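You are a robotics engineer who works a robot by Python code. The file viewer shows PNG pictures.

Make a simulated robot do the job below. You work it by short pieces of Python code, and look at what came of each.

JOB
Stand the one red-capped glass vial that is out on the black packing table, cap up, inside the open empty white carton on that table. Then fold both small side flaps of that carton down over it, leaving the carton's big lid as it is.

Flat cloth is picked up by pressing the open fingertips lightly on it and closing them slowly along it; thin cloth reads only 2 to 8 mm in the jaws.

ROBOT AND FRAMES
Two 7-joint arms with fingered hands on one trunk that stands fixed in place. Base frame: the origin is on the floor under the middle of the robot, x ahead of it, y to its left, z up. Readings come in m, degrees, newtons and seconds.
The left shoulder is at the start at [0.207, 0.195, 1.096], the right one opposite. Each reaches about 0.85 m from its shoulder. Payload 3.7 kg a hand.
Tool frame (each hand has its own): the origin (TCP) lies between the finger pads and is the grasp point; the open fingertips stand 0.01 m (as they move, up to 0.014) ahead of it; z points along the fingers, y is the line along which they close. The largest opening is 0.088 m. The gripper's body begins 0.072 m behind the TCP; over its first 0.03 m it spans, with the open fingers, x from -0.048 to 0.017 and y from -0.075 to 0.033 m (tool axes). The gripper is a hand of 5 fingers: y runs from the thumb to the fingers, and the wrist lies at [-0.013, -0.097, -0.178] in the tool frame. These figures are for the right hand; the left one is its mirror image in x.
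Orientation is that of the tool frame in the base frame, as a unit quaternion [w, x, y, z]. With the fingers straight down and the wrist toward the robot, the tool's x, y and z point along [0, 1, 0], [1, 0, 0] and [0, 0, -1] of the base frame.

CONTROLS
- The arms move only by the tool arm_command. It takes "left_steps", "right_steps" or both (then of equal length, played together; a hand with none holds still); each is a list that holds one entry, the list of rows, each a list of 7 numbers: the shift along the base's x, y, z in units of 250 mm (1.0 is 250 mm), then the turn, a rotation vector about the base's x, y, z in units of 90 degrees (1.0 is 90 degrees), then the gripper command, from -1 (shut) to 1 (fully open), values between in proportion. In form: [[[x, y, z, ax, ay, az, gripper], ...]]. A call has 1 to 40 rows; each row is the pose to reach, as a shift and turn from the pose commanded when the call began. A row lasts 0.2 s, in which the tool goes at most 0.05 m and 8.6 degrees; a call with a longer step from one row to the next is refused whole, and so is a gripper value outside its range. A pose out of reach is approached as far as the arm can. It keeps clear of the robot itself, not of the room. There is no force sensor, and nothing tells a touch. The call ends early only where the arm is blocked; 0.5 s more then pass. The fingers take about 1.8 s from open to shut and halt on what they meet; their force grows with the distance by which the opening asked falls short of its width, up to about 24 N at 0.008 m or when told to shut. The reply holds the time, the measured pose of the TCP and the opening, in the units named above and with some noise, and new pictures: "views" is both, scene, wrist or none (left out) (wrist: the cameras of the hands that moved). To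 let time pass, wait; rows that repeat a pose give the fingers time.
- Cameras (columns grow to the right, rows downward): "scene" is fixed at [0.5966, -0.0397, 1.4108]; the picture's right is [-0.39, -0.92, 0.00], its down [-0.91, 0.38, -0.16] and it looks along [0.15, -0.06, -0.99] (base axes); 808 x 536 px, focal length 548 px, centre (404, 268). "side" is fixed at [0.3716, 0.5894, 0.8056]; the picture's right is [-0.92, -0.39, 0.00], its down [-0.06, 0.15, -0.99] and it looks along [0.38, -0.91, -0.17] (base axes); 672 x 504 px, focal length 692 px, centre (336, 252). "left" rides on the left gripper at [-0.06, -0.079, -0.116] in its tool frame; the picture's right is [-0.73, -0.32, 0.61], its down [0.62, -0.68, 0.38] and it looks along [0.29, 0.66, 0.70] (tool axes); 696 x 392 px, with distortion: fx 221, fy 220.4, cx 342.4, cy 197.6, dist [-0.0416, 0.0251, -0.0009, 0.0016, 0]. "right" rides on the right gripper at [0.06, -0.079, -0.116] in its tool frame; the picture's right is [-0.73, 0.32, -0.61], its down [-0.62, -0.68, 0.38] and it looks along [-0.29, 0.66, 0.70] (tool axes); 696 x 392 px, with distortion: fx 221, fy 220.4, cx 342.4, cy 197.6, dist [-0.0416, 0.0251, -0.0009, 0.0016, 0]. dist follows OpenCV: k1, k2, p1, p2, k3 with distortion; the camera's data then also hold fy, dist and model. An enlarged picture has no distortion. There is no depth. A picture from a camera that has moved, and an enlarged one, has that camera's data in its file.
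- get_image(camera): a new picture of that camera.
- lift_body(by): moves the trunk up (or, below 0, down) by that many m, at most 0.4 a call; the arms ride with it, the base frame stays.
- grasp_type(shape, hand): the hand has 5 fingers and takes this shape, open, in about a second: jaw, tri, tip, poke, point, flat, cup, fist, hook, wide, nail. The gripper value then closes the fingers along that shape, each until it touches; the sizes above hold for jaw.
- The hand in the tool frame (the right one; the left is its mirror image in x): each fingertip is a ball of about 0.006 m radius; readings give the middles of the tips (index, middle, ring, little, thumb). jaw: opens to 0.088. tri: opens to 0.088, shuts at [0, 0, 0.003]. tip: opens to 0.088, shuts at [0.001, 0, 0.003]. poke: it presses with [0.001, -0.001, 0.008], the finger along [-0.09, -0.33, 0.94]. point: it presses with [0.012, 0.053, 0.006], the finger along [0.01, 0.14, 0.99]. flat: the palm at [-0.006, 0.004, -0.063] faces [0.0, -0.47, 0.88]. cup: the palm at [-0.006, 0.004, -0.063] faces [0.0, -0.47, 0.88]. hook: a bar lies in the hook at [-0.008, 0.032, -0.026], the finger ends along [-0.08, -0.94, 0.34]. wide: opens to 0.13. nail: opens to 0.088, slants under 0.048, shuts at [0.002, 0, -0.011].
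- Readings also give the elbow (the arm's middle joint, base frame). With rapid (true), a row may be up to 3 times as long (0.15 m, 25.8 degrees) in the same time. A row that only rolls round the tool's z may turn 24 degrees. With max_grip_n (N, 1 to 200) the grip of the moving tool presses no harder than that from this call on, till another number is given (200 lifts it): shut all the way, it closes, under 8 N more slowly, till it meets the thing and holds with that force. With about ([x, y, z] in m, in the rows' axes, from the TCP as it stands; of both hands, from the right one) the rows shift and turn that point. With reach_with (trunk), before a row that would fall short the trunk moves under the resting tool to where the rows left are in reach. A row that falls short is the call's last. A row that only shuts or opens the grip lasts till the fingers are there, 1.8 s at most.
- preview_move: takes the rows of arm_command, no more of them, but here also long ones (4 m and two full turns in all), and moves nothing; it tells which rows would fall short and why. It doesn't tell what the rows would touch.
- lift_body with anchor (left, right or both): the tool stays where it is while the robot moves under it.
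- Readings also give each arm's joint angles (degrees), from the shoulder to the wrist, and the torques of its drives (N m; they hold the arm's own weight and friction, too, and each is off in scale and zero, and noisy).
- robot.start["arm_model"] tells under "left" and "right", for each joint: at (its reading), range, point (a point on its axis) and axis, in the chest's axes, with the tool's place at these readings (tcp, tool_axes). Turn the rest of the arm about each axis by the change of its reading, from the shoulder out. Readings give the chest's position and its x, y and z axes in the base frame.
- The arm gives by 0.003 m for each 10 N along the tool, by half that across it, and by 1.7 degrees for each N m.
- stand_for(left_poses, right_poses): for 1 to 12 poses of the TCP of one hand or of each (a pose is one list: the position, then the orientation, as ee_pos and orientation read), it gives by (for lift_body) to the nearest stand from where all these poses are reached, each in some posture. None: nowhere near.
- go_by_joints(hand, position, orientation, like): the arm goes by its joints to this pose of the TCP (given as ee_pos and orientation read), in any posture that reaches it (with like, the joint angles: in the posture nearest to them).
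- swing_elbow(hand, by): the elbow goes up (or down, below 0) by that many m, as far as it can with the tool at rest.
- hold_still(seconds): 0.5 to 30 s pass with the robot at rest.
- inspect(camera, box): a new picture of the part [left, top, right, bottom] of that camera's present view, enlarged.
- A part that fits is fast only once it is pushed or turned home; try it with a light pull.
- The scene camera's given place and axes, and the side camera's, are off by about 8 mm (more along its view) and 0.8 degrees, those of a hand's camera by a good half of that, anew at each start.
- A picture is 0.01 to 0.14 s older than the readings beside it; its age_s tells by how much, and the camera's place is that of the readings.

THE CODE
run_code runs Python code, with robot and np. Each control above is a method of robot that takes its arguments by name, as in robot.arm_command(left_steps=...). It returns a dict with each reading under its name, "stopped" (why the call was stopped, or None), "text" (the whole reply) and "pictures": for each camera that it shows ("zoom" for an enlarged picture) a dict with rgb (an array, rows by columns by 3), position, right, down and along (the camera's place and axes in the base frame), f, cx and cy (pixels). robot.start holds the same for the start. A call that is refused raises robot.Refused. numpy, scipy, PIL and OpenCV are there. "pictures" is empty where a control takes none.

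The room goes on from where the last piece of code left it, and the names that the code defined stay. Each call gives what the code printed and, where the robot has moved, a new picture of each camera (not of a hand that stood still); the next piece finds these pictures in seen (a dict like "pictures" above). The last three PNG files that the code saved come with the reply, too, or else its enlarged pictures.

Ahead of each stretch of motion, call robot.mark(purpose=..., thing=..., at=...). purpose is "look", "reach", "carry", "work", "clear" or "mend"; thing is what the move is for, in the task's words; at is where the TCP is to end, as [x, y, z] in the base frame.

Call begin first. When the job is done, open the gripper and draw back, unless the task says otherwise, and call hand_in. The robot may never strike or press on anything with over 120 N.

Request:
begin()

```text
The code runs in /workdir/runs/start0.
t: 0.0
left_ee_pos: [0.5275, 0.1479, 0.773]
left_orientation: [0.0, 0.707, 0.707, 0.001]
left_opening: 0.088
left_shape: jaw
left_fingertips: [[-0.0048, 0.0489, 0.0015], [0.0089, 0.0491, 0.0031], [0.0228, 0.0497, -0.0003], [0.0361, 0.048, -0.0159], [0.0002, -0.0499, 0.0007]]
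left_joint angles: [26.0, 11.7, -13.2, 141.6, -0.7, -97.2, 17.5]
left_joint torques: [5.09, 1.12, 1.17, 5.91, -0.14, 0.43, -0.02]
left_elbow: [0.2003, 0.2542, 0.7663]
right_ee_pos: [0.5339, -0.2989, 0.797]
right_orientation: [0.0, 0.707, 0.707, 0.0]
right_opening: 0.0877
right_shape: jaw
right_fingertips: [[0.0043, 0.0493, 0.0023], [-0.0091, 0.0498, 0.0028], [-0.0227, 0.0506, 0.0008], [-0.0363, 0.0474, -0.0157], [0.0007, -0.0501, 0.0017]]
right_joint angles: [15.1, 56.7, 5.3, 138.4, 35.7, -74.7, 37.8]
right_joint torques: [4.64, 7.27, 5.03, 2.51, -0.22, 0.38, 0.02]
right_elbow: [0.1826, -0.476, 0.9155]
trunk travel left (down, up): [-0.122, 0.294]
chest position: [0.1898, 0.0004, 1.1074]
chest axes: [[0.8461, -0.0002, -0.5331], [0.0002, 1.0, 0.0], [0.5331, -0.0001, 0.8461]]
at 0 s; pictures: scene, right, left, side
```

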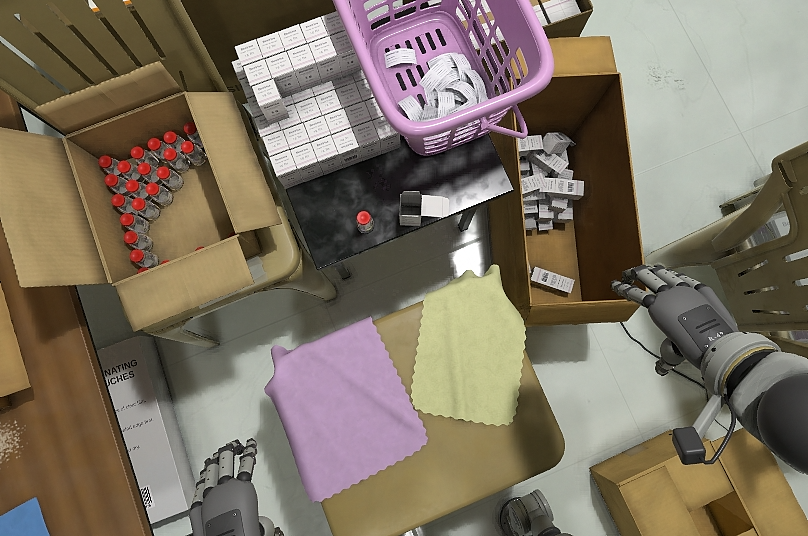

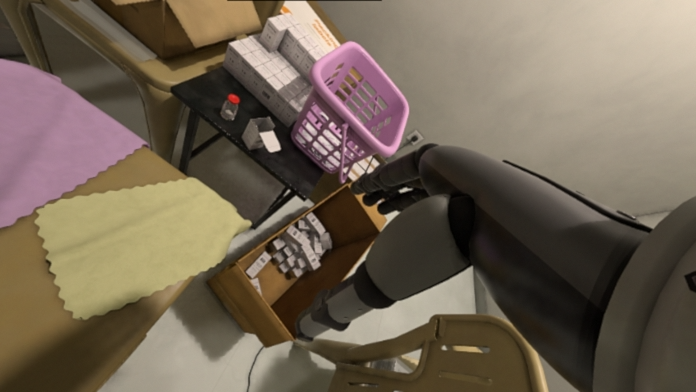

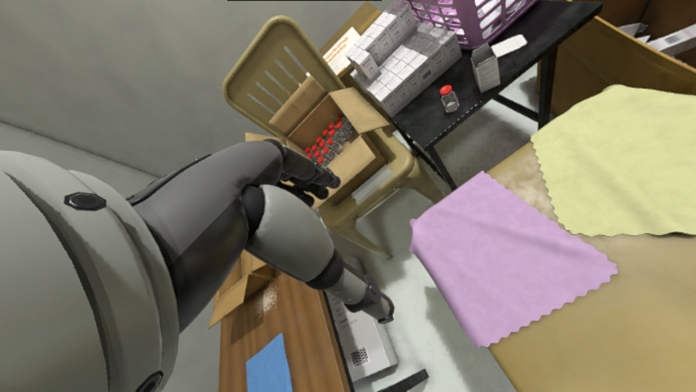

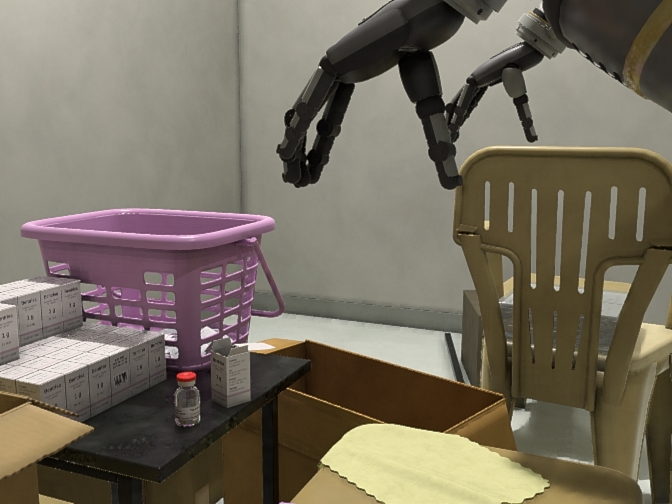

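```python
from PIL import Image
print(robot.start.keys())
print(robot.start.get('arm_model'))
for k,v in robot.start['pictures'].items(): print(k,{a:b for a,b in v.items() if a!='rgb'})
r1=robot.inspect(camera='scene',box=[340,170,474,260])
r2=robot.inspect(camera='side',box=[160,325,300,435])
for r in (r1,r2): print({a:b for a,b in r['pictures']['zoom'].items() if a!='rgb'}, r['pictures']['zoom']['rgb'].shape)
```

```text
dict_keys(['stopped', 'text', 't', 'left_ee_pos', 'left_orientation', 'left_opening', 'left_shape', 'left_fingertips', 'left_joint angles', 'left_joint torques', 'left_elbow', 'right_ee_pos', 'right_orientation', 'right_opening', 'right_shape', 'right_fingertips', 'right_joint angles', 'right_joint torques', 'right_elbow', 'trunk travel left (down, up)', 'chest position', 'chest axes', 'pictures', 'arm_model'])
{'left': {'at': [26.05, 11.69, -13.23, 141.65, -0.72, -97.23, 17.47], 'range': [[-66.0, 170.0], [-23.0, 147.0], [-147.0, 147.0], [2.0, 144.0], [-164.0, 164.0], [-115.0, 115.0], [-172.0, 172.0]], 'point': [[0.02, 0.125, 0.0], [0.02, 0.195, 0.0], [0.0629, 0.2152, -0.0878], [0.19, 0.2557, -0.2812], [0.2405, 0.2249, -0.1972], [0.286, 0.1627, -0.003], [0.3374, 0.1627, -0.0226]], 'axis': [[0.0, -1.0, 0.0], [0.8984, 0.0, 0.4391], [-0.43, -0.2027, 0.8798], [-0.119, -0.9533, -0.2777], [-0.2181, 0.298, -0.9293], [-0.1068, -0.9538, -0.2808], [-0.9349, 0.0002, 0.3549]], 'slides': [False, False, False, False, False, False, False], 'tcp': [0.4628, 0.15, -0.1018], 'tool_axes': [[0.0003, 1.0, 0.0001], [0.8461, -0.0003, 0.5331], [0.5331, 0.0, -0.8461]]}, 'right': {'at': [15.09, 56.68, 5.32, 138.4, 35.71, -74.68, 37.79], 'range': [[-66.0, 170.0], [-23.0, 147.0], [-147.0, 147.0], [2.0, 144.0], [-164.0, 164.0], [-115.0, 115.0], [-172.0, 172.0]], 'point': [[0.02, -0.125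, 0.0], [0.02, -0.195, 0.0], [0.0343, -0.2784, -0.053], [0.0958, -0.4746, -0.1665], [0.1707, -0.4343, -0.1088], [0.2789, -0.3108, 0.0204], [0.3303, -0.3108, 0.0009]], 'axis': [[0.0, -1.0, 0.0], [-0.9655, 0.0, -0.2603], [0.143, -0.8356, -0.5304], [-0.3061, -0.547, 0.7792], [0.5179, 0.591, 0.6184], [0.2177, -0.7902, 0.5729], [0.9347, -0.0002, -0.3555]], 'slides': [False, False, False, False, False, False, False], 'tcp': [0.4556, -0.2983, -0.0785], 'tool_axes': [[0.0001, 1.0, -0.0001], [0.8464, 0.0, 0.5326], [0.5326, -0.0002, -0.8464]]}}
scene {'position': array([ 0.5966, -0.0397,  1.4108]), 'right': array([-0.386 , -0.9225,  0.    ]), 'down': array([-0.9105,  0.381 , -0.1606]), 'along': array([ 0.1482, -0.062 , -0.987 ]), 'f': 548.5, 'cx': 404.0, 'cy': 268.0, 'age_s': 0.068}
right {'position': array([ 0.4539, -0.2374,  0.9145]), 'right': array([ 0.3239, -0.727 ,  0.6055]), 'down': array([-0.6827, -0.6227, -0.3824]), 'along': array([ 0.6551, -0.2895, -0.6979]), 'f': 221.0, 'cx': 342.4, 'cy': 197.6, 'fy': 220.4, 'dist': array([-0.0416,  0.0251, -0.0009,  0.0016,  0.    ]), 'model': 'radial', 'age_s': 0.041}
left {'position': array([0.45  , 0.0888, 0.8898]), 'right': array([-0.3245, -0.7249, -0.6076]), 'down': array([-0.6812,  0.6247, -0.3817]), 'along': array([ 0.6563,  0.29  , -0.6965]), 'f': 221.0, 'cx': 342.4, 'cy': 197.6, 'fy': 220.4, 'dist': array([-0.0416,  0.0251, -0.0009,  0.0016,  0.    ]), 'model': 'radial', 'age_s': 0.048}
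side {'position': array([0.3716, 0.5894, 0.8056]), 'right': array([-0.9217, -0.3878,  0.    ]), 'down': array([-0.0649,  0.1543, -0.9859]), 'along': array([ 0.3823, -0.9087, -0.1674]), 'f': 692.4, 'cx': 336.0, 'cy': 252.0, 'age_s': 0.088}
{'position': array([ 0.5966, -0.0397,  1.4108]), 'right': array([-0.386 , -0.9225,  0.    ]), 'down': array([-0.9105,  0.381 , -0.1606]), 'along': array([ 0.1482, -0.062 , -0.987 ]), 'f': 3266.4, 'cx': 386.1, 'cy': 583.6, 'age_s': 0.068} (536, 808, 3)
{'position': array([0.3716, 0.5894, 0.8056]), 'right': array([-0.9217, -0.3878,  0.    ]), 'down': array([-0.0649,  0.1543, -0.9859]), 'along': array([ 0.3823, -0.9087, -0.1674]), 'f': 3172.3, 'cx': 821.7, 'cy': -334.5, 'age_s': 0.088} (504, 672, 3)
at 0 s; pictures: 002_zoom.png, 003_zoom.png
```

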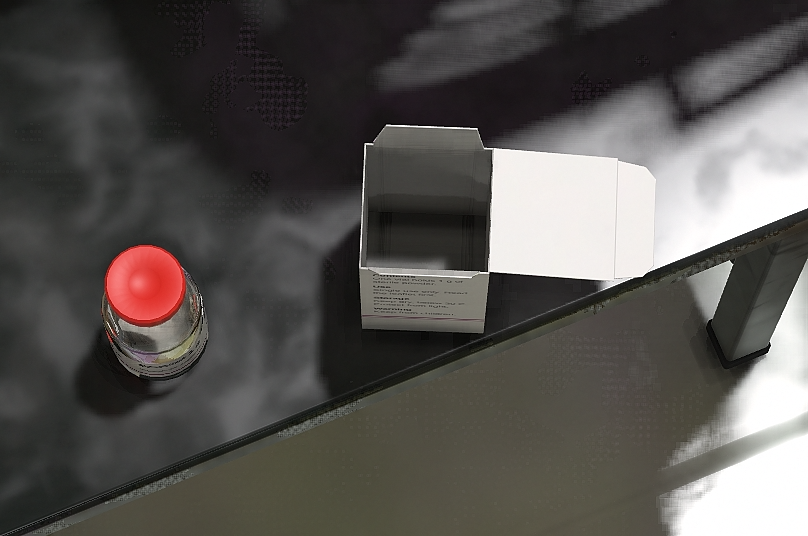

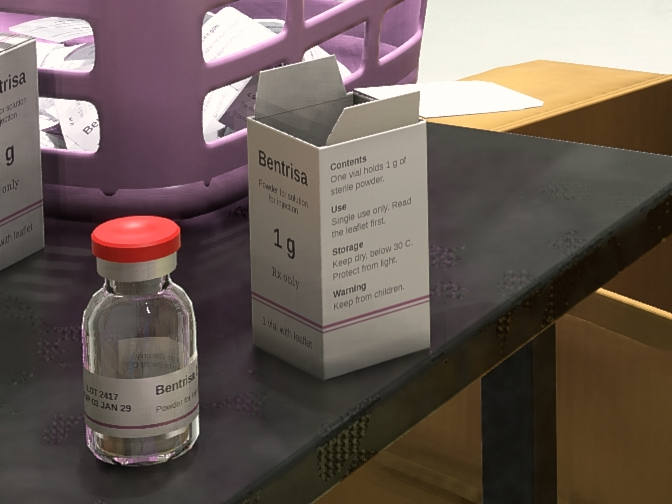

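```python
S=r1['pictures']['zoom']; D=r2['pictures']['zoom']
r3=robot.inspect(camera='left',box=[420,20,550,130]); L=r3['pictures']['zoom']
r4=robot.inspect(camera='right',box=[200,80,310,165]); R=r4['pictures']['zoom']
for p in (L,R): print({a:b for a,b in p.items() if a!='rgb'}, p['rgb'].shape)
```

```text
{'position': array([0.45  , 0.0888, 0.8898]), 'right': array([-0.3245, -0.7249, -0.6076]), 'down': array([-0.6812,  0.6247, -0.3817]), 'along': array([ 0.6563,  0.29  , -0.6965]), 'f': 766.2, 'cx': -151.3, 'cy': 625.8, 'age_s': 0.048} (390, 696, 3)
{'position': array([ 0.4539, -0.2374,  0.9145]), 'right': array([ 0.3239, -0.727 ,  0.6055]), 'down': array([-0.6827, -0.6227, -0.3824]), 'along': array([ 0.6551, -0.2895, -0.6979]), 'f': 987.9, 'cx': 745.1, 'cy': 535.9, 'age_s': 0.041} (390, 696, 3)
at 0 s; pictures: 004_zoom.png, 005_zoom.png
```

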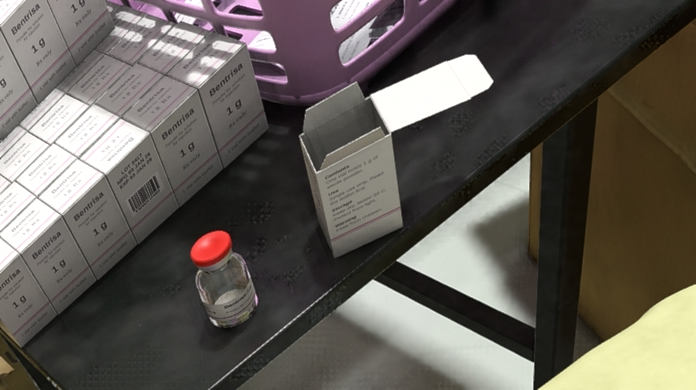

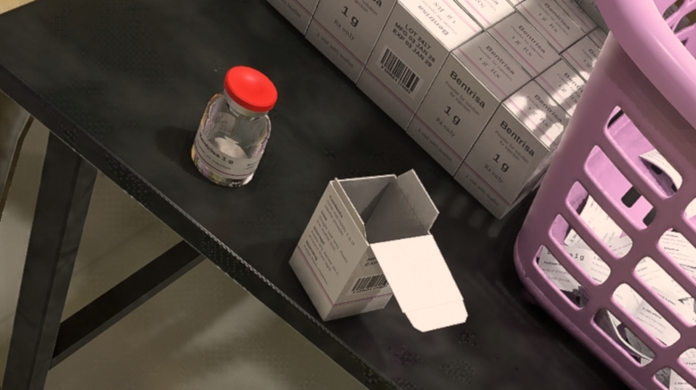

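```python
from scipy.optimize import least_squares
from scipy.spatial.transform import Rotation as Rot
import cv2
np.set_printoptions(precision=4,suppress=True,linewidth=160)
def camM(c):
    M=np.array([c['right'],c['down'],c['along']]); u,s,v=np.linalg.svd(M); return u@v
def proj(c,P,d=None):
    M=camM(c); pos=np.array(c['position'])
    if d is not None:
        pos=pos+M.T@d[:3]; M=Rot.from_rotvec(d[3:]).as_matrix()@M
    q=(np.asarray(P)-pos)@M.T
    x=q[...,0]/q[...,2]; y=q[...,1]/q[...,2]
    if 'dist' in c and c['dist'] is not None:
        k1,k2,p1,p2,k3=c['dist']; r=x*x+y*y; g=1+k1*r+k2*r*r+k3*r**3
        x,y=x*g+2*p1*x*y+p2*(r+2*x*x), y*g+p1*(r+2*y*y)+2*p2*x*y
    return np.stack([c['f']*x+c['cx'],c.get('fy',c['f'])*y+c['cy']],-1)
obs=[('scene',S,dict(A=(364,144),B=(493,148),C=(489,272),D=(359,268),Db=(362,329),Cb=(484,333),cap=(144,283))),
('side',D,dict(A=(247,118),B=(354,90),C=(427,119),D=(319,149),Db=(325,380),Cb=(431,346),Ab=(252,344),cap=(136,229))),
('left',L,dict(A=(299,136),B=(370,97),C=(390,134),D=(317,173),Db=(335,256),Cb=(403,227),cap=(211,246))),
('right',R,dict(A=(396,175),B=(430,234),C=(369,245),D=(331,181),Db=(289,260),Cb=(324,321),cap=(251,87)))]
cams=['scene','side','left','right']
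def model(p):
    cx,cy,yaw,w,l,z0,h,vx,vy,vz=p
    u=np.array([np.cos(yaw),np.sin(yaw),0]); v=np.array([-np.sin(yaw),np.cos(yaw),0]); c=np.array([cx,cy,z0]); Z=np.array([0,0,h])
    o={}
    for n,a,b in (('A',1,1),('B',1,-1),('C',-1,-1),('D',-1,1)):
        o[n+'b']=c+a*u*l/2+b*v*w/2; o[n]=o[n+'b']+Z
    o['cap']=np.array([vx,vy,vz]); return o
def res(x):
    o=model(x[:10]); r=[]
    for n,c,pts in obs:
        d=x[10+6*cams.index(n):16+6*cams.index(n)]
        for k,px in pts.items(): r+=list((proj(c,o[k],d)-px)/1.5)
    for i,n in enumerate(cams):
        d=x[10+6*i:16+6*i]; s=1 if i<2 else .55
        r+=list(d[:3]/(np.array([.005,.005,.008])*s))+list(d[3:]/(np.radians(.5)*s))
    return np.array(r)
x0=np.r_[0.77,-0.16,-0.4,.035,.035,.5,.07,.77,-.07,.55,np.zeros(24)]
sol=least_squares(res,x0); print(sol.x[:10],np.degrees(sol.x[2])); print(sol.x[10:].reshape(4,6)); print(sol.fun)
print(np.sqrt(np.diag(np.linalg.inv(sol.jac.T@sol.jac)))[:10])
```

```text
[ 0.8276 -0.1533 -0.4328  0.0359  0.0359  0.4611  0.0669  0.8398 -0.0734  0.5205] -24.79820919851797
[[ 0.0049  0.0005  0.0082 -0.0091  0.0006 -0.0008]
 [-0.0009 -0.0004  0.0055  0.0029 -0.005   0.0015]
 [-0.0031  0.0029 -0.0013  0.0043  0.0018  0.0006]
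 [ 0.0018  0.0004  0.0041  0.0009 -0.0054  0.0009]]
[ 0.1675 -0.4085  0.1688 -0.1253  0.2113  0.6211  0.2975  0.2955 -0.3843 -0.5502 -1.0337 -0.4185  0.564   0.5288 -0.0754 -0.4863 -0.3405  0.8565 -0.252
  0.6621 -0.1065 -0.9623 -0.1233 -0.0251  0.0494  0.3723  1.0652 -0.4284 -0.2043  0.0485 -0.1749  0.1297  0.1049 -0.6279  0.5704 -0.4241 -0.8669  0.261
  0.2979  1.5588  0.5217 -0.6699 -0.8333  0.2578 -1.4106 -0.5979  0.6391  0.3936  0.0073  0.0457 -0.7008  0.1783  0.3266  1.0916  0.6832 -0.8253  0.6807
 -0.2378  0.9752  0.0965  1.0211 -1.0404  0.0679 -0.0893 -0.1765 -0.0876  0.6866  0.3307 -0.573   0.1721 -1.1175  1.0589 -0.2993  0.904   0.3815  0.1173
  0.6631  0.1384  0.9323  0.191  -1.116   0.1903]
[0.0044 0.0027 0.0063 0.0004 0.0004 0.0053 0.0007 0.0043 0.0026 0.0047]
at 0 s; pictures: none, as the robot has not moved
```

```python
r5=robot.inspect(camera='scene',box=[290,50,570,280]); S2=r5['pictures']['zoom']
r6=robot.inspect(camera='side',box=[0,180,340,440]); D2=r6['pictures']['zoom']
r7=robot.inspect(camera='side',box=[260,0,560,220]); D3=r7['pictures']['zoom']
def quat(M):
    q=Rot.from_matrix(M).as_quat(); return [q[3],q[0],q[1],q[2]]
def Rq(q): return Rot.from_quat([q[1],q[2],q[3],q[0]]).as_matrix()
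R0=np.array([[0,1,0],[1,0,0],[0,0,-1.]]).T
def Rz(a): return Rot.from_euler('z',a,degrees=True).as_matrix()
for yaw in (65,-25):
    q=quat(Rz(yaw)@R0)
    print(yaw,robot.stand_for(right_poses=[[0.84,-0.073,0.518]+q,[0.828,-0.153,0.535]+q,[0.828,-0.153,0.62]+q])['text'])
```

```text
65 by: None
-25 by: -0.1
at 0 s; pictures: scene, side, 006_zoom.png, 007_zoom.png, 008_zoom.png
```

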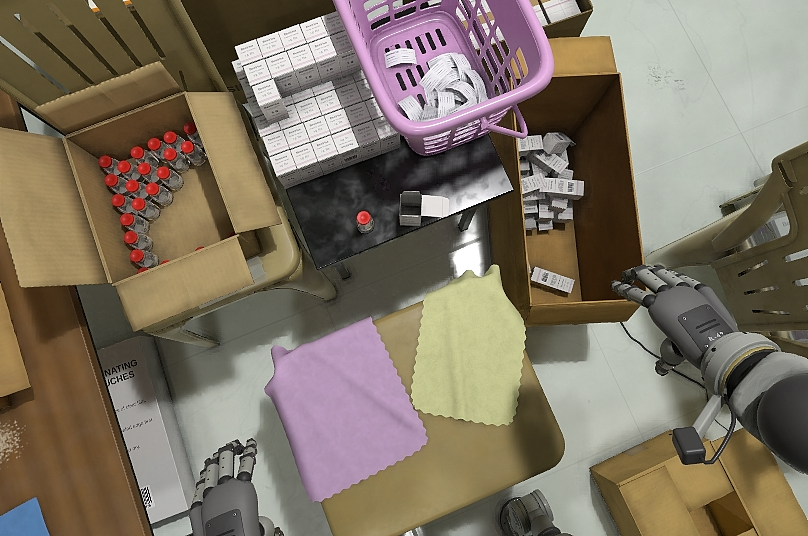

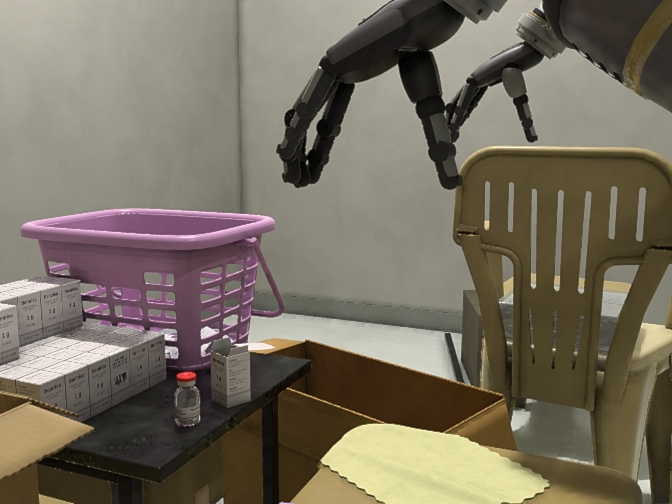

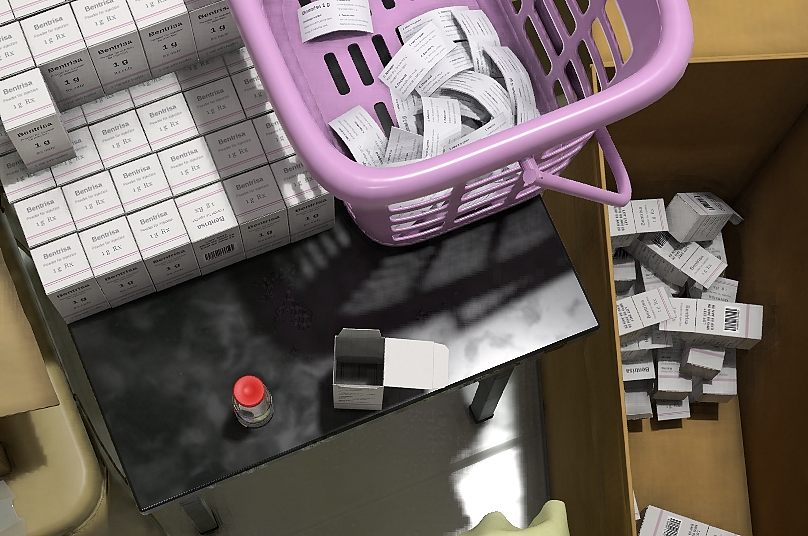

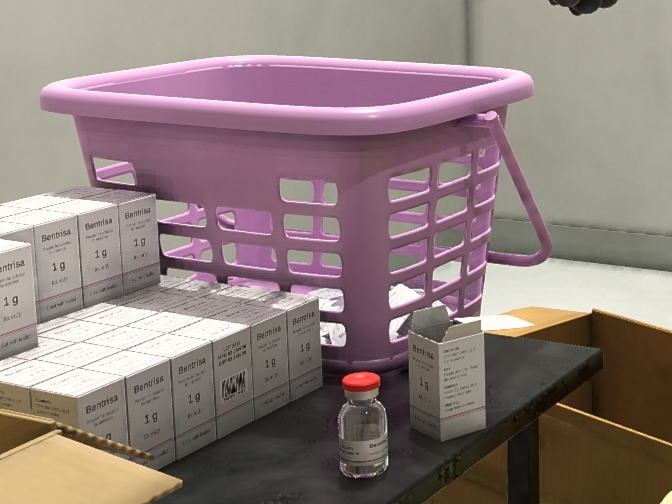

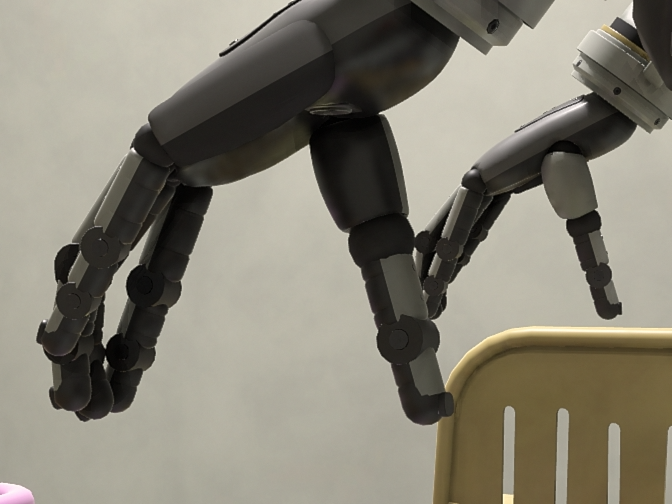

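```python
dcam={n:sol.x[10+6*i:16+6*i].copy() for i,n in enumerate(cams)}
def ray(c,px,d=None):
    M=camM(c); pos=np.array(c['position'])
    if d is not None:
        pos=pos+M.T@d[:3]; M=Rot.from_rotvec(d[3:]).as_matrix()@M
    x=(px[0]-c['cx'])/c['f']; y=(px[1]-c['cy'])/c.get('fy',c['f'])
    if c.get('dist') is not None:
        K=np.array([[c['f'],0,c['cx']],[0,c['fy'],c['cy']],[0,0,1]])
        x,y=cv2.undistortPoints(np.array([[px]],float),K,np.array(c['dist']))[0,0]
    v=M.T@np.array([x,y,1]); return pos,v/np.linalg.norm(v)
def atz(c,px,z,d=None):
    p,v=ray(c,px,d); return p+v*(z-p[2])/v[2]
def tri(rs):
    A=np.zeros((3,3));b=np.zeros(3)
    for p,v in rs:
        P=np.eye(3)-np.outer(v,v);A+=P;b+=P@p
    X=np.linalg.solve(A,b); return X,[np.linalg.norm(np.cross(X-p,v)) for p,v in rs]
ds,dd=dcam['scene'],dcam['side']
print('handle pivot',tri([ray(S2,(531,178),ds),ray(D2,(490,120),dd)]))
print('handle low',tri([ray(S2,(624,200),ds),ray(D2,(545,255),dd)]))
for z in (0.65,0.66,0.67):
    print(z,[atz(S2,p,z,ds) for p in [(300,168),(345,200),(390,203),(520,160),(650,100),(690,50)]], [proj(D2,atz(S2,p,z,ds),dd) for p in [(345,200),(650,100)]])
print('table',[atz(S2,p,0.461,ds) for p in [(142,512),(598,326),(66,322)]])
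print('stack',[atz(S2,p,0.461,ds) for p in [(66,322),(335,230)]])
print('flap far',tri([ray(S,(386,125),ds),ray(D,(260,70),dd)]),tri([ray(S,(477,128),ds),ray(D,(335,55),dd)]))
print('flap near',tri([ray(S,(378,275),ds),ray(D,(343,108),dd)]),tri([ray(S,(474,277),ds),ray(D,(420,91),dd)]))
print('lid',tri([ray(S,(617,158),ds),ray(L,(447,62),dcam['left']),ray(R,(463,298),dcam['right'])]),tri([ray(S,(655,178),ds),ray(L,(476,55),dcam['left']),ray(R,(467,316),dcam['right'])]))
def Rx(a): return Rot.from_euler('x',a,degrees=True).as_matrix()
def Ry(a): return Rot.from_euler('y',a,degrees=True).as_matrix()
for yaw in (65,45,20,0):
  for ty in (0,15,30,-15):
    M=Rz(yaw)@R0@Ry(ty); q=quat(M)
    print(yaw,ty,M[:,2],robot.stand_for(right_poses=[[0.84,-0.073,0.518]+q,[0.828,-0.153,0.535]+q])['text'])
```

```text
handle pivot (array([ 0.8641, -0.2833,  0.6486]), [np.float64(0.0007802274695249166), np.float64(0.0007802274695246946)])
handle low (array([ 0.868 , -0.3791,  0.5213]), [np.float64(0.0013082478866213543), np.float64(0.0013082478866213263)])
0.65 [array([ 0.9249, -0.1526,  0.65  ]), array([ 0.8944, -0.1703,  0.65  ]), array([ 0.8817, -0.1954,  0.65  ]), array([ 0.8764, -0.2817,  0.65  ]), array([ 0.8815, -0.374 ,  0.65  ]), array([ 0.9027, -0.412 ,  0.65  ])] [array([369.6553, 139.2556]), array([527.059 , 101.1901])]
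0.66 [array([ 0.9205, -0.1511,  0.66  ]), array([ 0.8904, -0.1687,  0.66  ]), array([ 0.8779, -0.1934,  0.66  ]), array([ 0.8727, -0.2786,  0.66  ]), array([ 0.8777, -0.3696,  0.66  ]), array([ 0.8986, -0.4071,  0.66  ])] [array([372.708 , 125.4277]), array([528.5395,  89.8945])]
0.67 [array([ 0.9161, -0.1497,  0.67  ]), array([ 0.8865, -0.167 ,  0.67  ]), array([ 0.8741, -0.1914,  0.67  ]), array([ 0.869 , -0.2754,  0.67  ]), array([ 0.8739, -0.3652,  0.67  ]), array([ 0.8945, -0.4022,  0.67  ])] [array([375.7928, 111.4547]), array([530.0396,  78.4495])]
table [array([0.8006, 0.0334, 0.461 ]), array([ 0.8002, -0.3411,  0.461 ]), array([0.9609, 0.0337, 0.461 ])]
stack [array([0.9609, 0.0337, 0.461 ]), array([ 0.9497, -0.1852,  0.461 ])]
flap far (array([ 0.8505, -0.1507,  0.5402]), [np.float64(9.973745741792732e-05), np.float64(9.973745741787103e-05)]) (array([ 0.8401, -0.1735,  0.5394]), [np.float64(5.675682120812282e-05), np.float64(5.675682120820834e-05)])
flap near (array([ 0.8125, -0.1323,  0.5392]), [np.float64(0.00014248925880832558), np.float64(0.00014248925880822576)]) (array([ 0.8021, -0.1563,  0.5383]), [np.float64(0.0002356211530219051), np.float64(0.00023562115302187372)])
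lid (array([ 0.8216, -0.2086,  0.5233]), [np.float64(2.8247362061060948e-05), np.float64(0.00030496536388994826), np.float64(0.00028655885619352994)]) (array([ 0.8122, -0.216 ,  0.5236]), [np.float64(0.00013597581030061628), np.float64(0.0012565528221869782), np.float64(0.0013558092526132215)])
65 0 [ 0.  0. -1.] by: None
65 15 [-0.2346  0.1094 -0.9659] by: None
65 30 [-0.4532  0.2113 -0.866 ] by: None
65 -15 [ 0.2346 -0.1094 -0.9659] by: -0.1
45 0 [ 0.  0. -1.] by: -0.1
45 15 [-0.183   0.183  -0.9659] by: None
45 30 [-0.3536  0.3536 -0.866 ] by: None
45 -15 [ 0.183  -0.183  -0.9659] by: -0.1
20 0 [ 0.  0. -1.] by: -0.1
20 15 [-0.0885  0.2432 -0.9659] by: -0.1
20 30 [-0.171   0.4698 -0.866 ] by: -0.1
20 -15 [ 0.0885 -0.2432 -0.9659] by: -0.1
0 0 [ 0.  0. -1.] by: -0.1
0 15 [ 0.      0.2588 -0.9659] by: -0.1
0 30 [ 0.     0.5   -0.866] by: -0.1
0 -15 [ 0.     -0.2588 -0.9659] by: -0.1
at 0 s; pictures: scene, side
```

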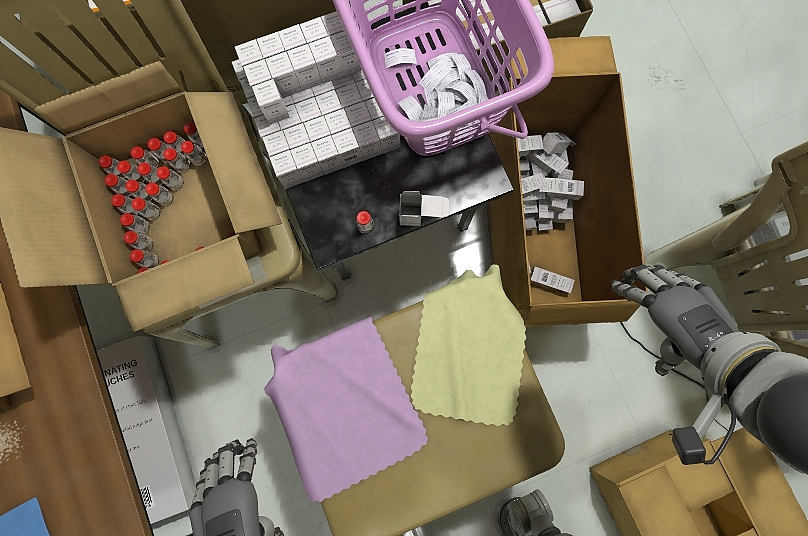

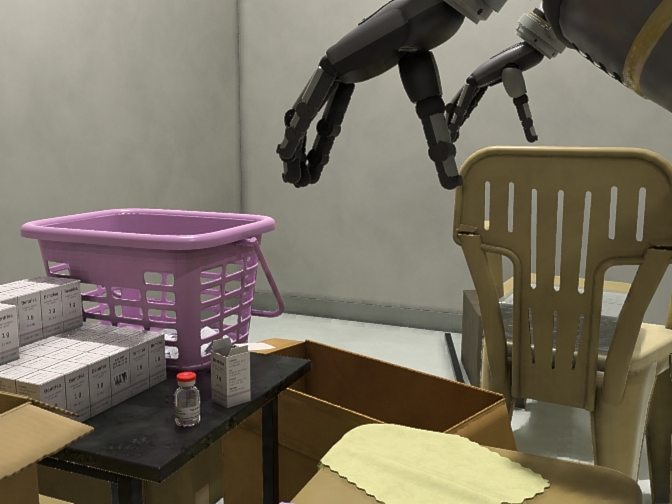

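```python
P0=robot.start['pictures']
print('blue',tri([ray(P0['scene'],(37,497),ds),ray(P0['left'],(283,334),dcam['left'])]))
zb=tri([ray(P0['scene'],(37,497),ds),ray(P0['left'],(283,334),dcam['left'])])[0][2]
print('wood edge',[atz(P0['scene'],p,zb,ds) for p in [(78,290),(150,530)]],[atz(P0['left'],p,zb,dcam['left']) for p in [(324,292),(350,390)]])
print('chair top corner',tri([ray(P0['scene'],(778,163),ds),ray(P0['side'],(466,156),dd)]), tri([ray(P0['right'],(440,317),dcam['right']),ray(P0['side'],(466,156),dd)]))
print('stool',tri([ray(P0['scene'],(372,318),ds),ray(P0['left'],(485,171),dcam['left'])]), tri([ray(P0['scene'],(497,266),ds),ray(P0['right'],(250,224),dcam['right'])]))
# check of the camera corrections with the known finger tips
st=robot.start
for h in ('left','right'):
    T=np.array(st[h+'_ee_pos'])+np.array(st[h+'_fingertips'])@Rq(st[h+'_orientation']).T
    print(h,proj(D3,T,dd),proj(D3,T))
```

```text
blue (array([0.627 , 0.5967, 0.4522]), [np.float64(0.0011967845653431254), np.float64(0.0011967845653432496)])
wood edge [array([0.9309, 0.4332, 0.4522]), array([0.5078, 0.4406, 0.4522])] [array([0.6574, 0.4312, 0.4522]), array([0.4623, 0.4357, 0.4522])]
chair top corner (array([ 0.6293, -0.5597,  0.7661]), [np.float64(0.011275004555892826), np.float64(0.011275004555892934)]) (array([ 0.5801, -0.4734,  0.7635]), [np.float64(0.020160670223038392), np.float64(0.02016067022303853)])
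stool (array([ 0.69  , -0.0225,  0.4123]), [np.float64(0.0015925351177031456), np.float64(0.00159253511770308)]) (array([ 0.6934, -0.2755,  0.3752]), [np.float64(0.0013643245714216657), np.float64(0.0013643245714217186)])
left [[115.1856 405.5672]
 [ 95.8695 413.5999]
 [ 73.9149 405.1354]
 [ 58.4486 353.4365]
 [423.4881 414.279 ]] [[120.4649 410.5357]
 [101.3376 418.5167]
 [ 79.5903 410.2098]
 [ 64.1964 359.2388]
 [424.8954 418.5641]]
right [[424.5476 315.7672]
 [429.1144 316.3991]
 [433.2602 312.6714]
 [444.782  284.1462]
 [605.5842 315.8324]] [[428.8601 320.5143]
 [433.4497 321.1215]
 [437.6108 317.397 ]
 [449.0499 289.0115]
 [608.9207 320.1961]]
at 0 s; pictures: none, as the robot has not moved
```

```python
C1=robot.inspect(camera='side',box=[420,0,672,300])['pictures']['zoom']
C2=robot.inspect(camera='right',box=[330,270,600,392])['pictures']['zoom']
C3=robot.inspect(camera='scene',box=[600,100,808,480])['pictures']['zoom']
```

```text
at 0 s; pictures: 029_zoom.png, 030_zoom.png, 031_zoom.png
```

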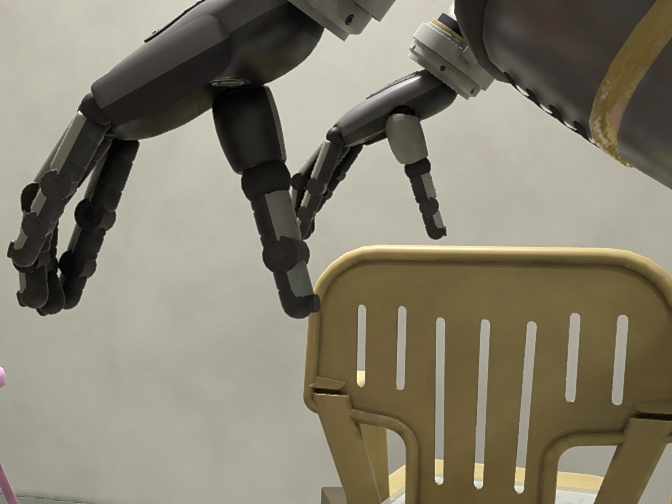

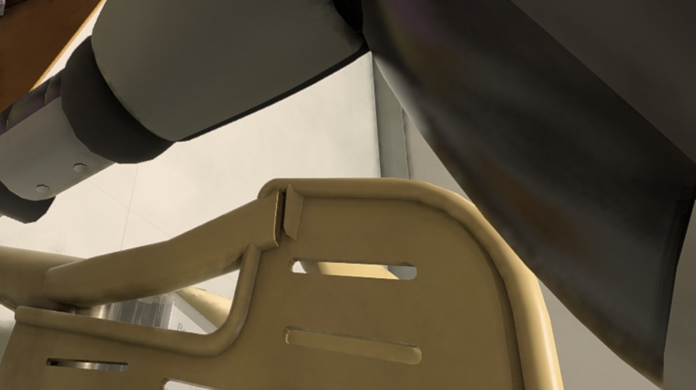

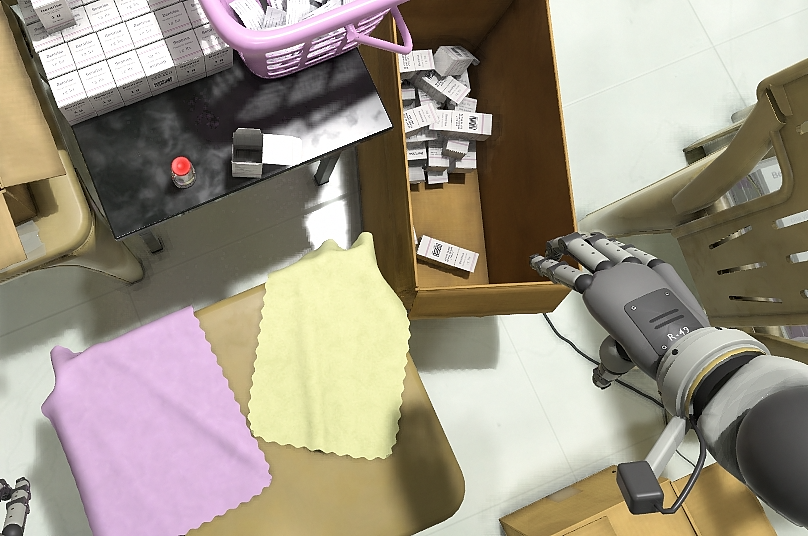

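```python
dr=dcam['right']
a=tri([ray(C1,(362,305),dd),ray(C2,(417,272),dr)]);b=tri([ray(C1,(402,307),dd),ray(C2,(422,354),dr)])
c=tri([ray(C1,(361,386),dd),ray(C2,(291,266),dr)]);e=tri([ray(C1,(401,389),dd),ray(C2,(286,336),dr)])
print(a,b,c,e,sep='\n')
for px in [(360,246),(620,250),(670,290)]:
    for y in (-0.56,-0.6,-0.65):
        p,v=ray(C1,px,dd); print(px,p+v*(y-p[1])/v[1])
```

```text
(array([ 0.5993, -0.6743,  0.7177]), [np.float64(0.0026358658105152684), np.float64(0.0026358658105151878)])
(array([ 0.5564, -0.6693,  0.7175]), [np.float64(0.00258977539048818), np.float64(0.0025897753904881578)])
(array([ 0.597 , -0.6782,  0.6298]), [np.float64(0.0032034160737964964), np.float64(0.0032034160737965897)])
(array([ 0.5535, -0.6733,  0.63  ]), [np.float64(0.0032085268584522864), np.float64(0.003208526858452257)])
(360, 246) [ 0.5853 -0.56    0.7832]
(360, 246) [ 0.5927 -0.6     0.7825]
(360, 246) [ 0.6019 -0.65    0.7815]
(620, 250) [ 0.3545 -0.56    0.7819]
(620, 250) [ 0.3538 -0.6     0.7811]
(620, 250) [ 0.3529 -0.65    0.7801]
(670, 290) [ 0.3115 -0.56    0.7474]
(670, 290) [ 0.3093 -0.6     0.7454]
(670, 290) [ 0.3065 -0.65    0.7429]
at 0 s; pictures: none, as the robot has not moved
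```

```python
robot.mark(purpose='reach',thing='red-capped glass vial',at=[0.840,-0.073,0.521])
r=robot.lift_body(by=-0.12); print(r['text'])
r=robot.grasp_type(shape='tri',hand='right'); print(r['text'])
```

```text
t: 2.0
left_ee_pos: [0.4758, 0.1507, 0.5678]
left_orientation: [-0.112, 0.698, 0.699, -0.112]
left_opening: 0.088
left_shape: jaw
left_fingertips: [[-0.0048, 0.0489, 0.0015], [0.0089, 0.0491, 0.0031], [0.0228, 0.0497, -0.0003], [0.0361, 0.048, -0.0159], [0.0002, -0.0499, 0.0007]]
left_joint angles: [26.4, 10.8, -12.8, 143.5, -1.9, -97.1, 16.4]
left_joint torques: [-0.14, 1.32, 0.45, 6.62, -0.06, 0.32, -0.03]
left_elbow: [0.1644, 0.2495, 0.6664]
right_ee_pos: [0.5052, -0.2986, 0.6199]
right_orientation: [-0.079, 0.703, 0.702, -0.078]
right_opening: 0.0877
right_shape: jaw
right_fingertips: [[0.0043, 0.0493, 0.0023], [-0.0091, 0.0498, 0.0028], [-0.0227, 0.0506, 0.0008], [-0.0363, 0.0474, -0.0157], [0.0007, -0.0501, 0.0017]]
right_joint angles: [12.5, 55.7, 13.9, 143.9, 35.7, -74.1, 37.6]
right_joint torques: [1.66, 5.12, 4.02, 2.75, -0.2, 0.34, -0.04]
right_elbow: [0.1862, -0.4733, 0.8125]
trunk travel left (down, up): [-0.002, 0.414]
chest position: [0.27, -0.0004, 0.9867]
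chest axes: [[0.6025, 0.0, -0.7981], [0.0, 1.0, 0.0], [0.7981, 0.0, 0.6025]]
the left hand was carried 0.052 m aside
the right hand was carried 0.03 m aside
t: 2.9
left_ee_pos: [0.4751, 0.1501, 0.5686]
left_orientation: [-0.112, 0.698, 0.699, -0.112]
left_opening: 0.088
left_shape: jaw
left_fingertips: [[-0.0048, 0.0489, 0.0015], [0.0089, 0.0491, 0.0031], [0.0228, 0.0497, -0.0003], [0.0361, 0.048, -0.0159], [0.0002, -0.0499, 0.0007]]
left_joint angles: [26.4, 10.8, -12.8, 143.4, -1.9, -97.1, 16.4]
left_joint torques: [0.26, 0.89, 0.46, 6.62, -0.08, 0.26, -0.03]
left_elbow: [0.1644, 0.2495, 0.6664]
right_ee_pos: [0.5046, -0.2981, 0.6187]
right_orientation: [-0.08, 0.702, 0.703, -0.078]
right_opening: 0.0863
right_shape: tri
right_fingertips: [[0.0076, 0.0496, 0.0019], [-0.0068, 0.0499, 0.0029], [-0.0216, -0.005, -0.0434], [-0.0308, -0.007, -0.0468], [0.0007, -0.0501, 0.0017]]
right_joint angles: [12.7, 55.7, 13.7, 143.7, 35.6, -74.1, 37.6]
right_joint torques: [1.45, 5.26, 4.19, 2.88, -0.14, 0.26, 0.02]
right_elbow: [0.1862, -0.4733, 0.8125]
trunk travel left (down, up): [-0.002, 0.414]
chest position: [0.2701, -0.0004, 0.9867]
chest axes: [[0.6024, 0.0, -0.7982], [0.0, 1.0, 0.0], [0.7982, 0.0, 0.6024]]
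at 3 s; pictures: scene, right, left, side
```

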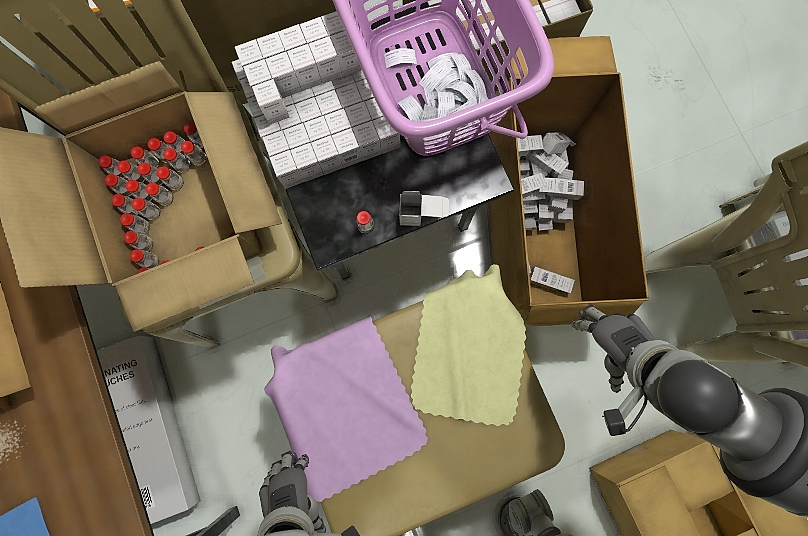

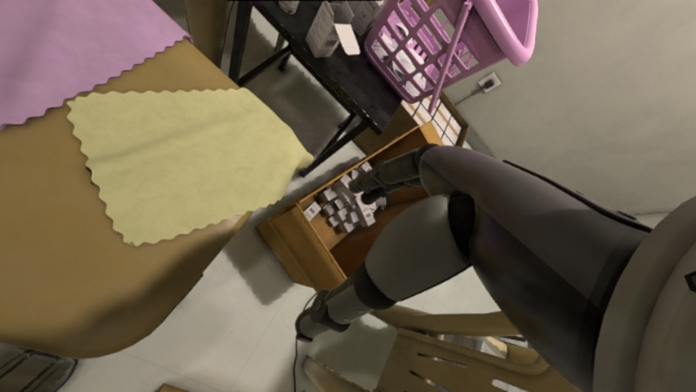

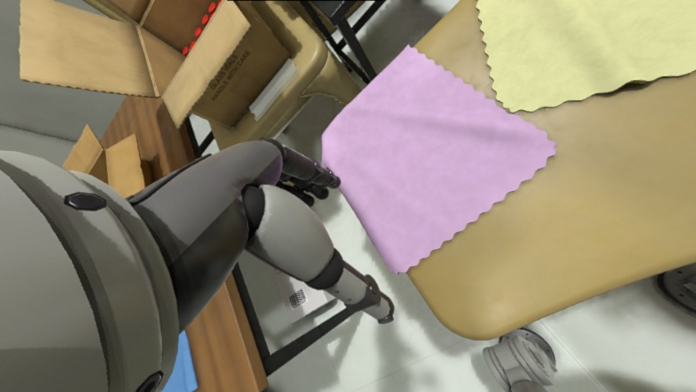

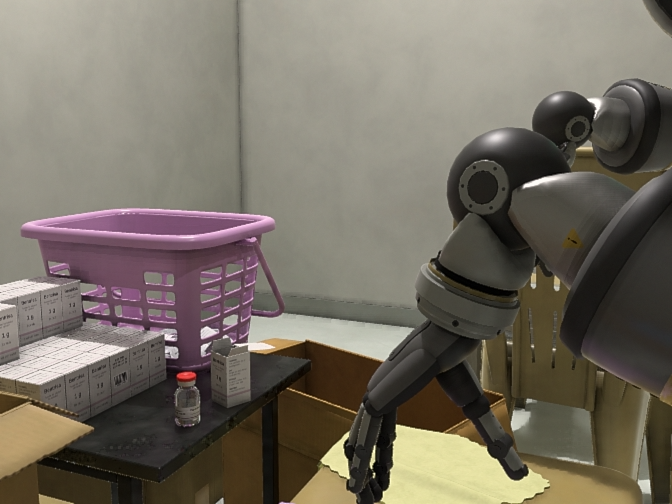

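```python
AM=robot.start['arm_model']['right']
last=r
def fk(q,st):
    Rr=np.eye(3);t=np.zeros(3);pts=[]
    for i in range(7):
        p=np.array(AM['point'][i]);a=np.array(AM['axis'][i]);a=a/np.linalg.norm(a)
        pts.append(Rr@p+t)
        Ri=Rot.from_rotvec(a*np.radians(q[i]-AM['at'][i])).as_matrix()
        t=t+Rr@(p-Ri@p);Rr=Rr@Ri
    Cx=np.array(st['chest axes']).T;cp=np.array(st['chest position'])
    return cp+Cx@(Rr@np.array(AM['tcp'])+t),Cx@Rr@np.array(AM['tool_axes']).T,[cp+Cx@p for p in pts]
print(fk(last['right_joint angles'],last))
def ik(P,M,st,q0):
    lo,hi=np.array(AM['range']).T
    def f(q):
        p,m,_=fk(q,st);return np.r_[(p-P)*1000,Rot.from_matrix(m@M.T).as_rotvec()*300,(q-q0)*0.003]
    s=least_squares(f,np.clip(q0,lo+1,hi-1),bounds=(lo,hi));return s.x,np.linalg.norm(s.fun[:6])
q0=np.array([70,40,0,60,30,-40,0.])
for yaw,ty in ((65,0),(65,-5),(65,-10),(65,-15),(60,-5),(55,0),(55,-5),(-25,0)):
    M=Rz(yaw)@R0@Ry(ty)
    for P in ([0.84,-0.073,0.520],[0.828,-0.153,0.535]):
        q,e=ik(np.array(P),M,last,q0);print(yaw,ty,P,q.round(0),round(e,1))
```

```text
(array([ 0.5047, -0.2992,  0.6187]), array([[ 0.    ,  0.9753, -0.2211],
       [ 1.    ,  0.0002,  0.0008],
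       [ 0.0009, -0.2211, -0.9753]]), [array([ 0.2821, -0.1254,  0.9707]), array([ 0.2821, -0.1954,  0.9707]), array([ 0.2458, -0.2778,  0.9278]), array([ 0.187 , -0.4743,  0.8133]), array([ 0.2808, -0.4345,  0.8003]), array([ 0.4495, -0.3119,  0.8135]), array([ 0.4721, -0.3119,  0.7634])])
65 0 [0.84, -0.073, 0.52] [ 92.   8. -24.  55.  51. -67. -57.] 0.0
65 0 [0.828, -0.153, 0.535] [ 89.  17. -21.  62.  57. -72. -60.] 0.0
65 -5 [0.84, -0.073, 0.52] [ 89.  10. -27.  61.  50. -63. -55.] 0.0
65 -5 [0.828, -0.153, 0.535] [ 86.  19. -24.  67.  56. -68. -58.] 0.0
65 -10 [0.84, -0.073, 0.52] [ 88.  12. -31.  65.  48. -59. -53.] 0.0
65 -10 [0.828, -0.153, 0.535] [ 85.  21. -26.  72.  55. -64. -57.] 0.0
65 -15 [0.84, -0.073, 0.52] [ 86.  14. -34.  69.  45. -55. -50.] 0.0
65 -15 [0.828, -0.153, 0.535] [ 83.  23. -29.  76.  52. -59. -55.] 0.0
60 -5 [0.84, -0.073, 0.52] [ 88.  11. -29.  63.  47. -61. -48.] 0.0
60 -5 [0.828, -0.153, 0.535] [ 85.  20. -25.  70.  54. -65. -52.] 0.0
55 0 [0.84, -0.073, 0.52] [ 89.  10. -26.  61.  47. -63. -43.] 0.0
55 0 [0.828, -0.153, 0.535] [ 86.  19. -23.  68.  54. -67. -47.] 0.0
55 -5 [0.84, -0.073, 0.52] [ 87.  12. -29.  65.  44. -60. -41.] 0.0
55 -5 [0.828, -0.153, 0.535] [ 84.  21. -26.  72.  51. -63. -45.] 0.0
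-25 0 [0.84, -0.073, 0.52] [ 80.  -5. -21.  70. -22. -72.  50.] 0.0
-25 0 [0.828, -0.153, 0.535] [ 76.   3. -16.  81. -15. -74.  41.] 0.0
at 3 s; pictures: none, as the robot has not moved
```

```python
from scipy.interpolate import CubicSpline, PchipInterpolator
cmd={'p':np.array(last['right_ee_pos']),'M':Rq(last['right_orientation']),'g':1.0}
def G(o): return float(np.clip(o/0.044-1,-1,1))
def rows_of(poses):
    return [[*((p-cmd['p'])/0.25),*(Rot.from_matrix(M@cmd['M'].T).as_rotvec(degrees=True)/90),float(g)] for p,M,g in poses]
def path(wps,n,ease=True):
    # wps: list of (s, pos, M, g) with s in (0,1]; smooth curve from the commanded pose
    s=[0]+[w[0] for w in wps]
    X=[np.r_[cmd['p'],0,0,0,cmd['g']]]+[np.r_[w[1],Rot.from_matrix(w[2]@cmd['M'].T).as_rotvec(),w[3]] for w in wps]
    f=PchipInterpolator(s,np.array(X),axis=0); out=[]
    for i in range(1,n+1):
        t=i/n
        if ease: t=0.5*t+0.5*(3*t*t-2*t**3)
        x=f(t); out.append((x[:3],Rot.from_rotvec(x[3:6]).as_matrix()@cmd['M'],float(np.clip(x[6],-1,1))))
    return out
def steps(poses):
    pp=[(cmd['p'],cmd['M'],0)]+poses
    return max(np.linalg.norm(b[0]-a[0]) for a,b in zip(pp,pp[1:])),max(np.degrees(Rot.from_matrix(b[1]@a[1].T).magnitude()) for a,b in zip(pp,pp[1:]))
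def show(r):
    print('stopped',r['stopped'],'t',r['t']);print('pos',r['right_ee_pos'],'cmd',cmd['p'],'rot err',Rot.from_matrix(Rq(r['right_orientation'])@cmd['M'].T).as_rotvec(degrees=True).round(2))
    print('open',r['right_opening'],r['right_fingertips']);print('q',r['right_joint angles'],'tau',r['right_joint torques'],'elbow',r['right_elbow'],'chest',r['chest position'])
def go(poses,**kw):
    global last
    r=robot.arm_command(right_steps=[[list(map(float,x)) for x in rows_of(poses)]],**kw)
    cmd['p'],cmd['M'],cmd['g']=poses[-1]; last=r; show(r)
    extra=[l for l in r['text'].split('\n') if not l.startswith(('left_','right_','t:','chest','trunk'))]
    if extra: print(extra)
    return r
def prev(poses):
    print(steps(poses)); print(robot.preview_move(right_steps=[[list(map(float,x)) for x in rows_of(poses)]])['text'])
MG=Rz(65)@R0@Ry(-7)
pre=np.array([0.836,-0.0725,0.556])
pp=path([(0.7,np.array([0.765,-0.115,0.60]),Rz(52)@R0@Ry(-6),G(0.055)),(1,pre,MG,G(0.046))],14)
prev(pp)
print(robot.preview_move(right_steps=[[list(map(float,x)) for x in rows_of(pp+[(np.array([0.84,-0.073,0.52]),MG,0),(np.array([0.84,-0.073,0.61]),MG,0),(np.array([0.828,-0.153,0.61]),MG,0),(np.array([0.828,-0.153,0.535]),MG,0)])]])['text'])
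```

```text
(np.float64(0.039412752345831484), np.float64(6.807753659755064))
every row is in reach
right fingertips at the last pose, as now bent (base frame): [[0.85, -0.025, 0.554], [0.863, -0.03, 0.555], [0.847, -0.085, 0.602], [0.855, -0.09, 0.607], [0.814, -0.118, 0.555]]
every row is in reach
right fingertips at the last pose, as now bent (base frame): [[0.842, -0.106, 0.533], [0.855, -0.111, 0.534], [0.839, -0.165, 0.581], [0.847, -0.17, 0.586], [0.806, -0.199, 0.534]]
at 3 s; pictures: scene, side
```

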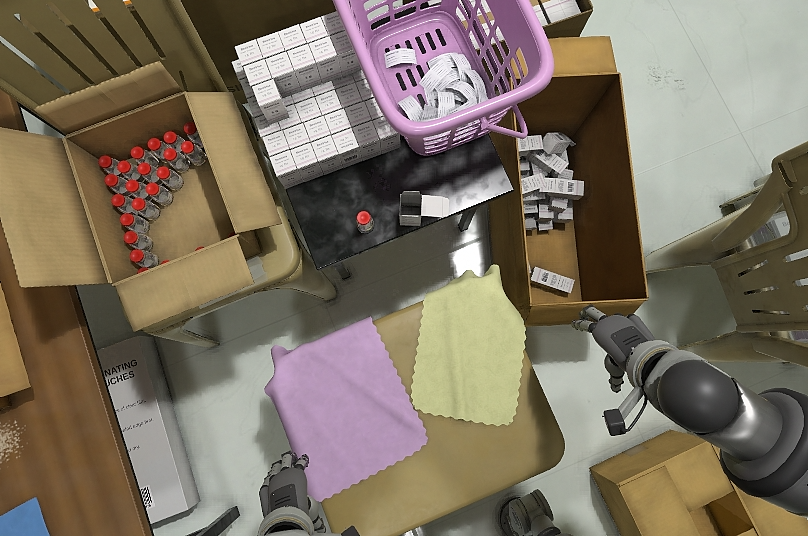

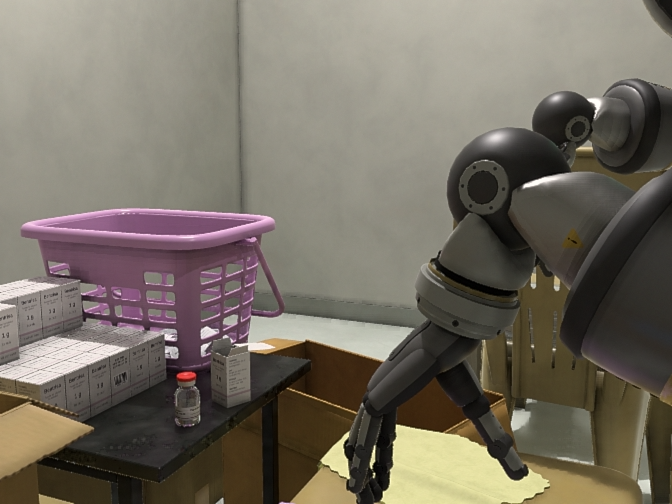

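```python
robot.mark(purpose='reach',thing='red-capped glass vial',at=[0.840,-0.073,0.521])
r=go(pp); stA=r
A_side=robot.inspect(camera='side',box=[130,290,290,435])['pictures']['zoom']
A_right=robot.inspect(camera='right',box=[250,120,450,300])['pictures']['zoom']
A_scene=robot.inspect(camera='scene',box=[330,165,464,255])['pictures']['zoom']
```

```text
stopped None t 6.1
pos [0.8347, -0.072, 0.5564] cmd [ 0.836  -0.0725  0.556 ] rot err [-0.15  0.22 -0.13]
open 0.0457 [[0.0062, 0.029, 0.0047], [-0.0081, 0.0297, 0.0037], [-0.0212, -0.006, -0.0464], [-0.0309, -0.0067, -0.0514], [0.0, -0.0289, 0.0018]]
q [93.9, 19.9, -43.0, 70.0, 57.9, -59.5, -42.8] tau [15.82, 0.73, 4.41, 3.62, 0.19, 0.39, 0.1] elbow [0.5063, -0.2909, 0.7442] chest [0.2702, -0.0004, 0.9866]
["right joints allow a turn about the tool's z of: [170.0, -60.0]"]
at 6 s; pictures: scene, right, side, 039_zoom.png, 040_zoom.png, 041_zoom.png
```

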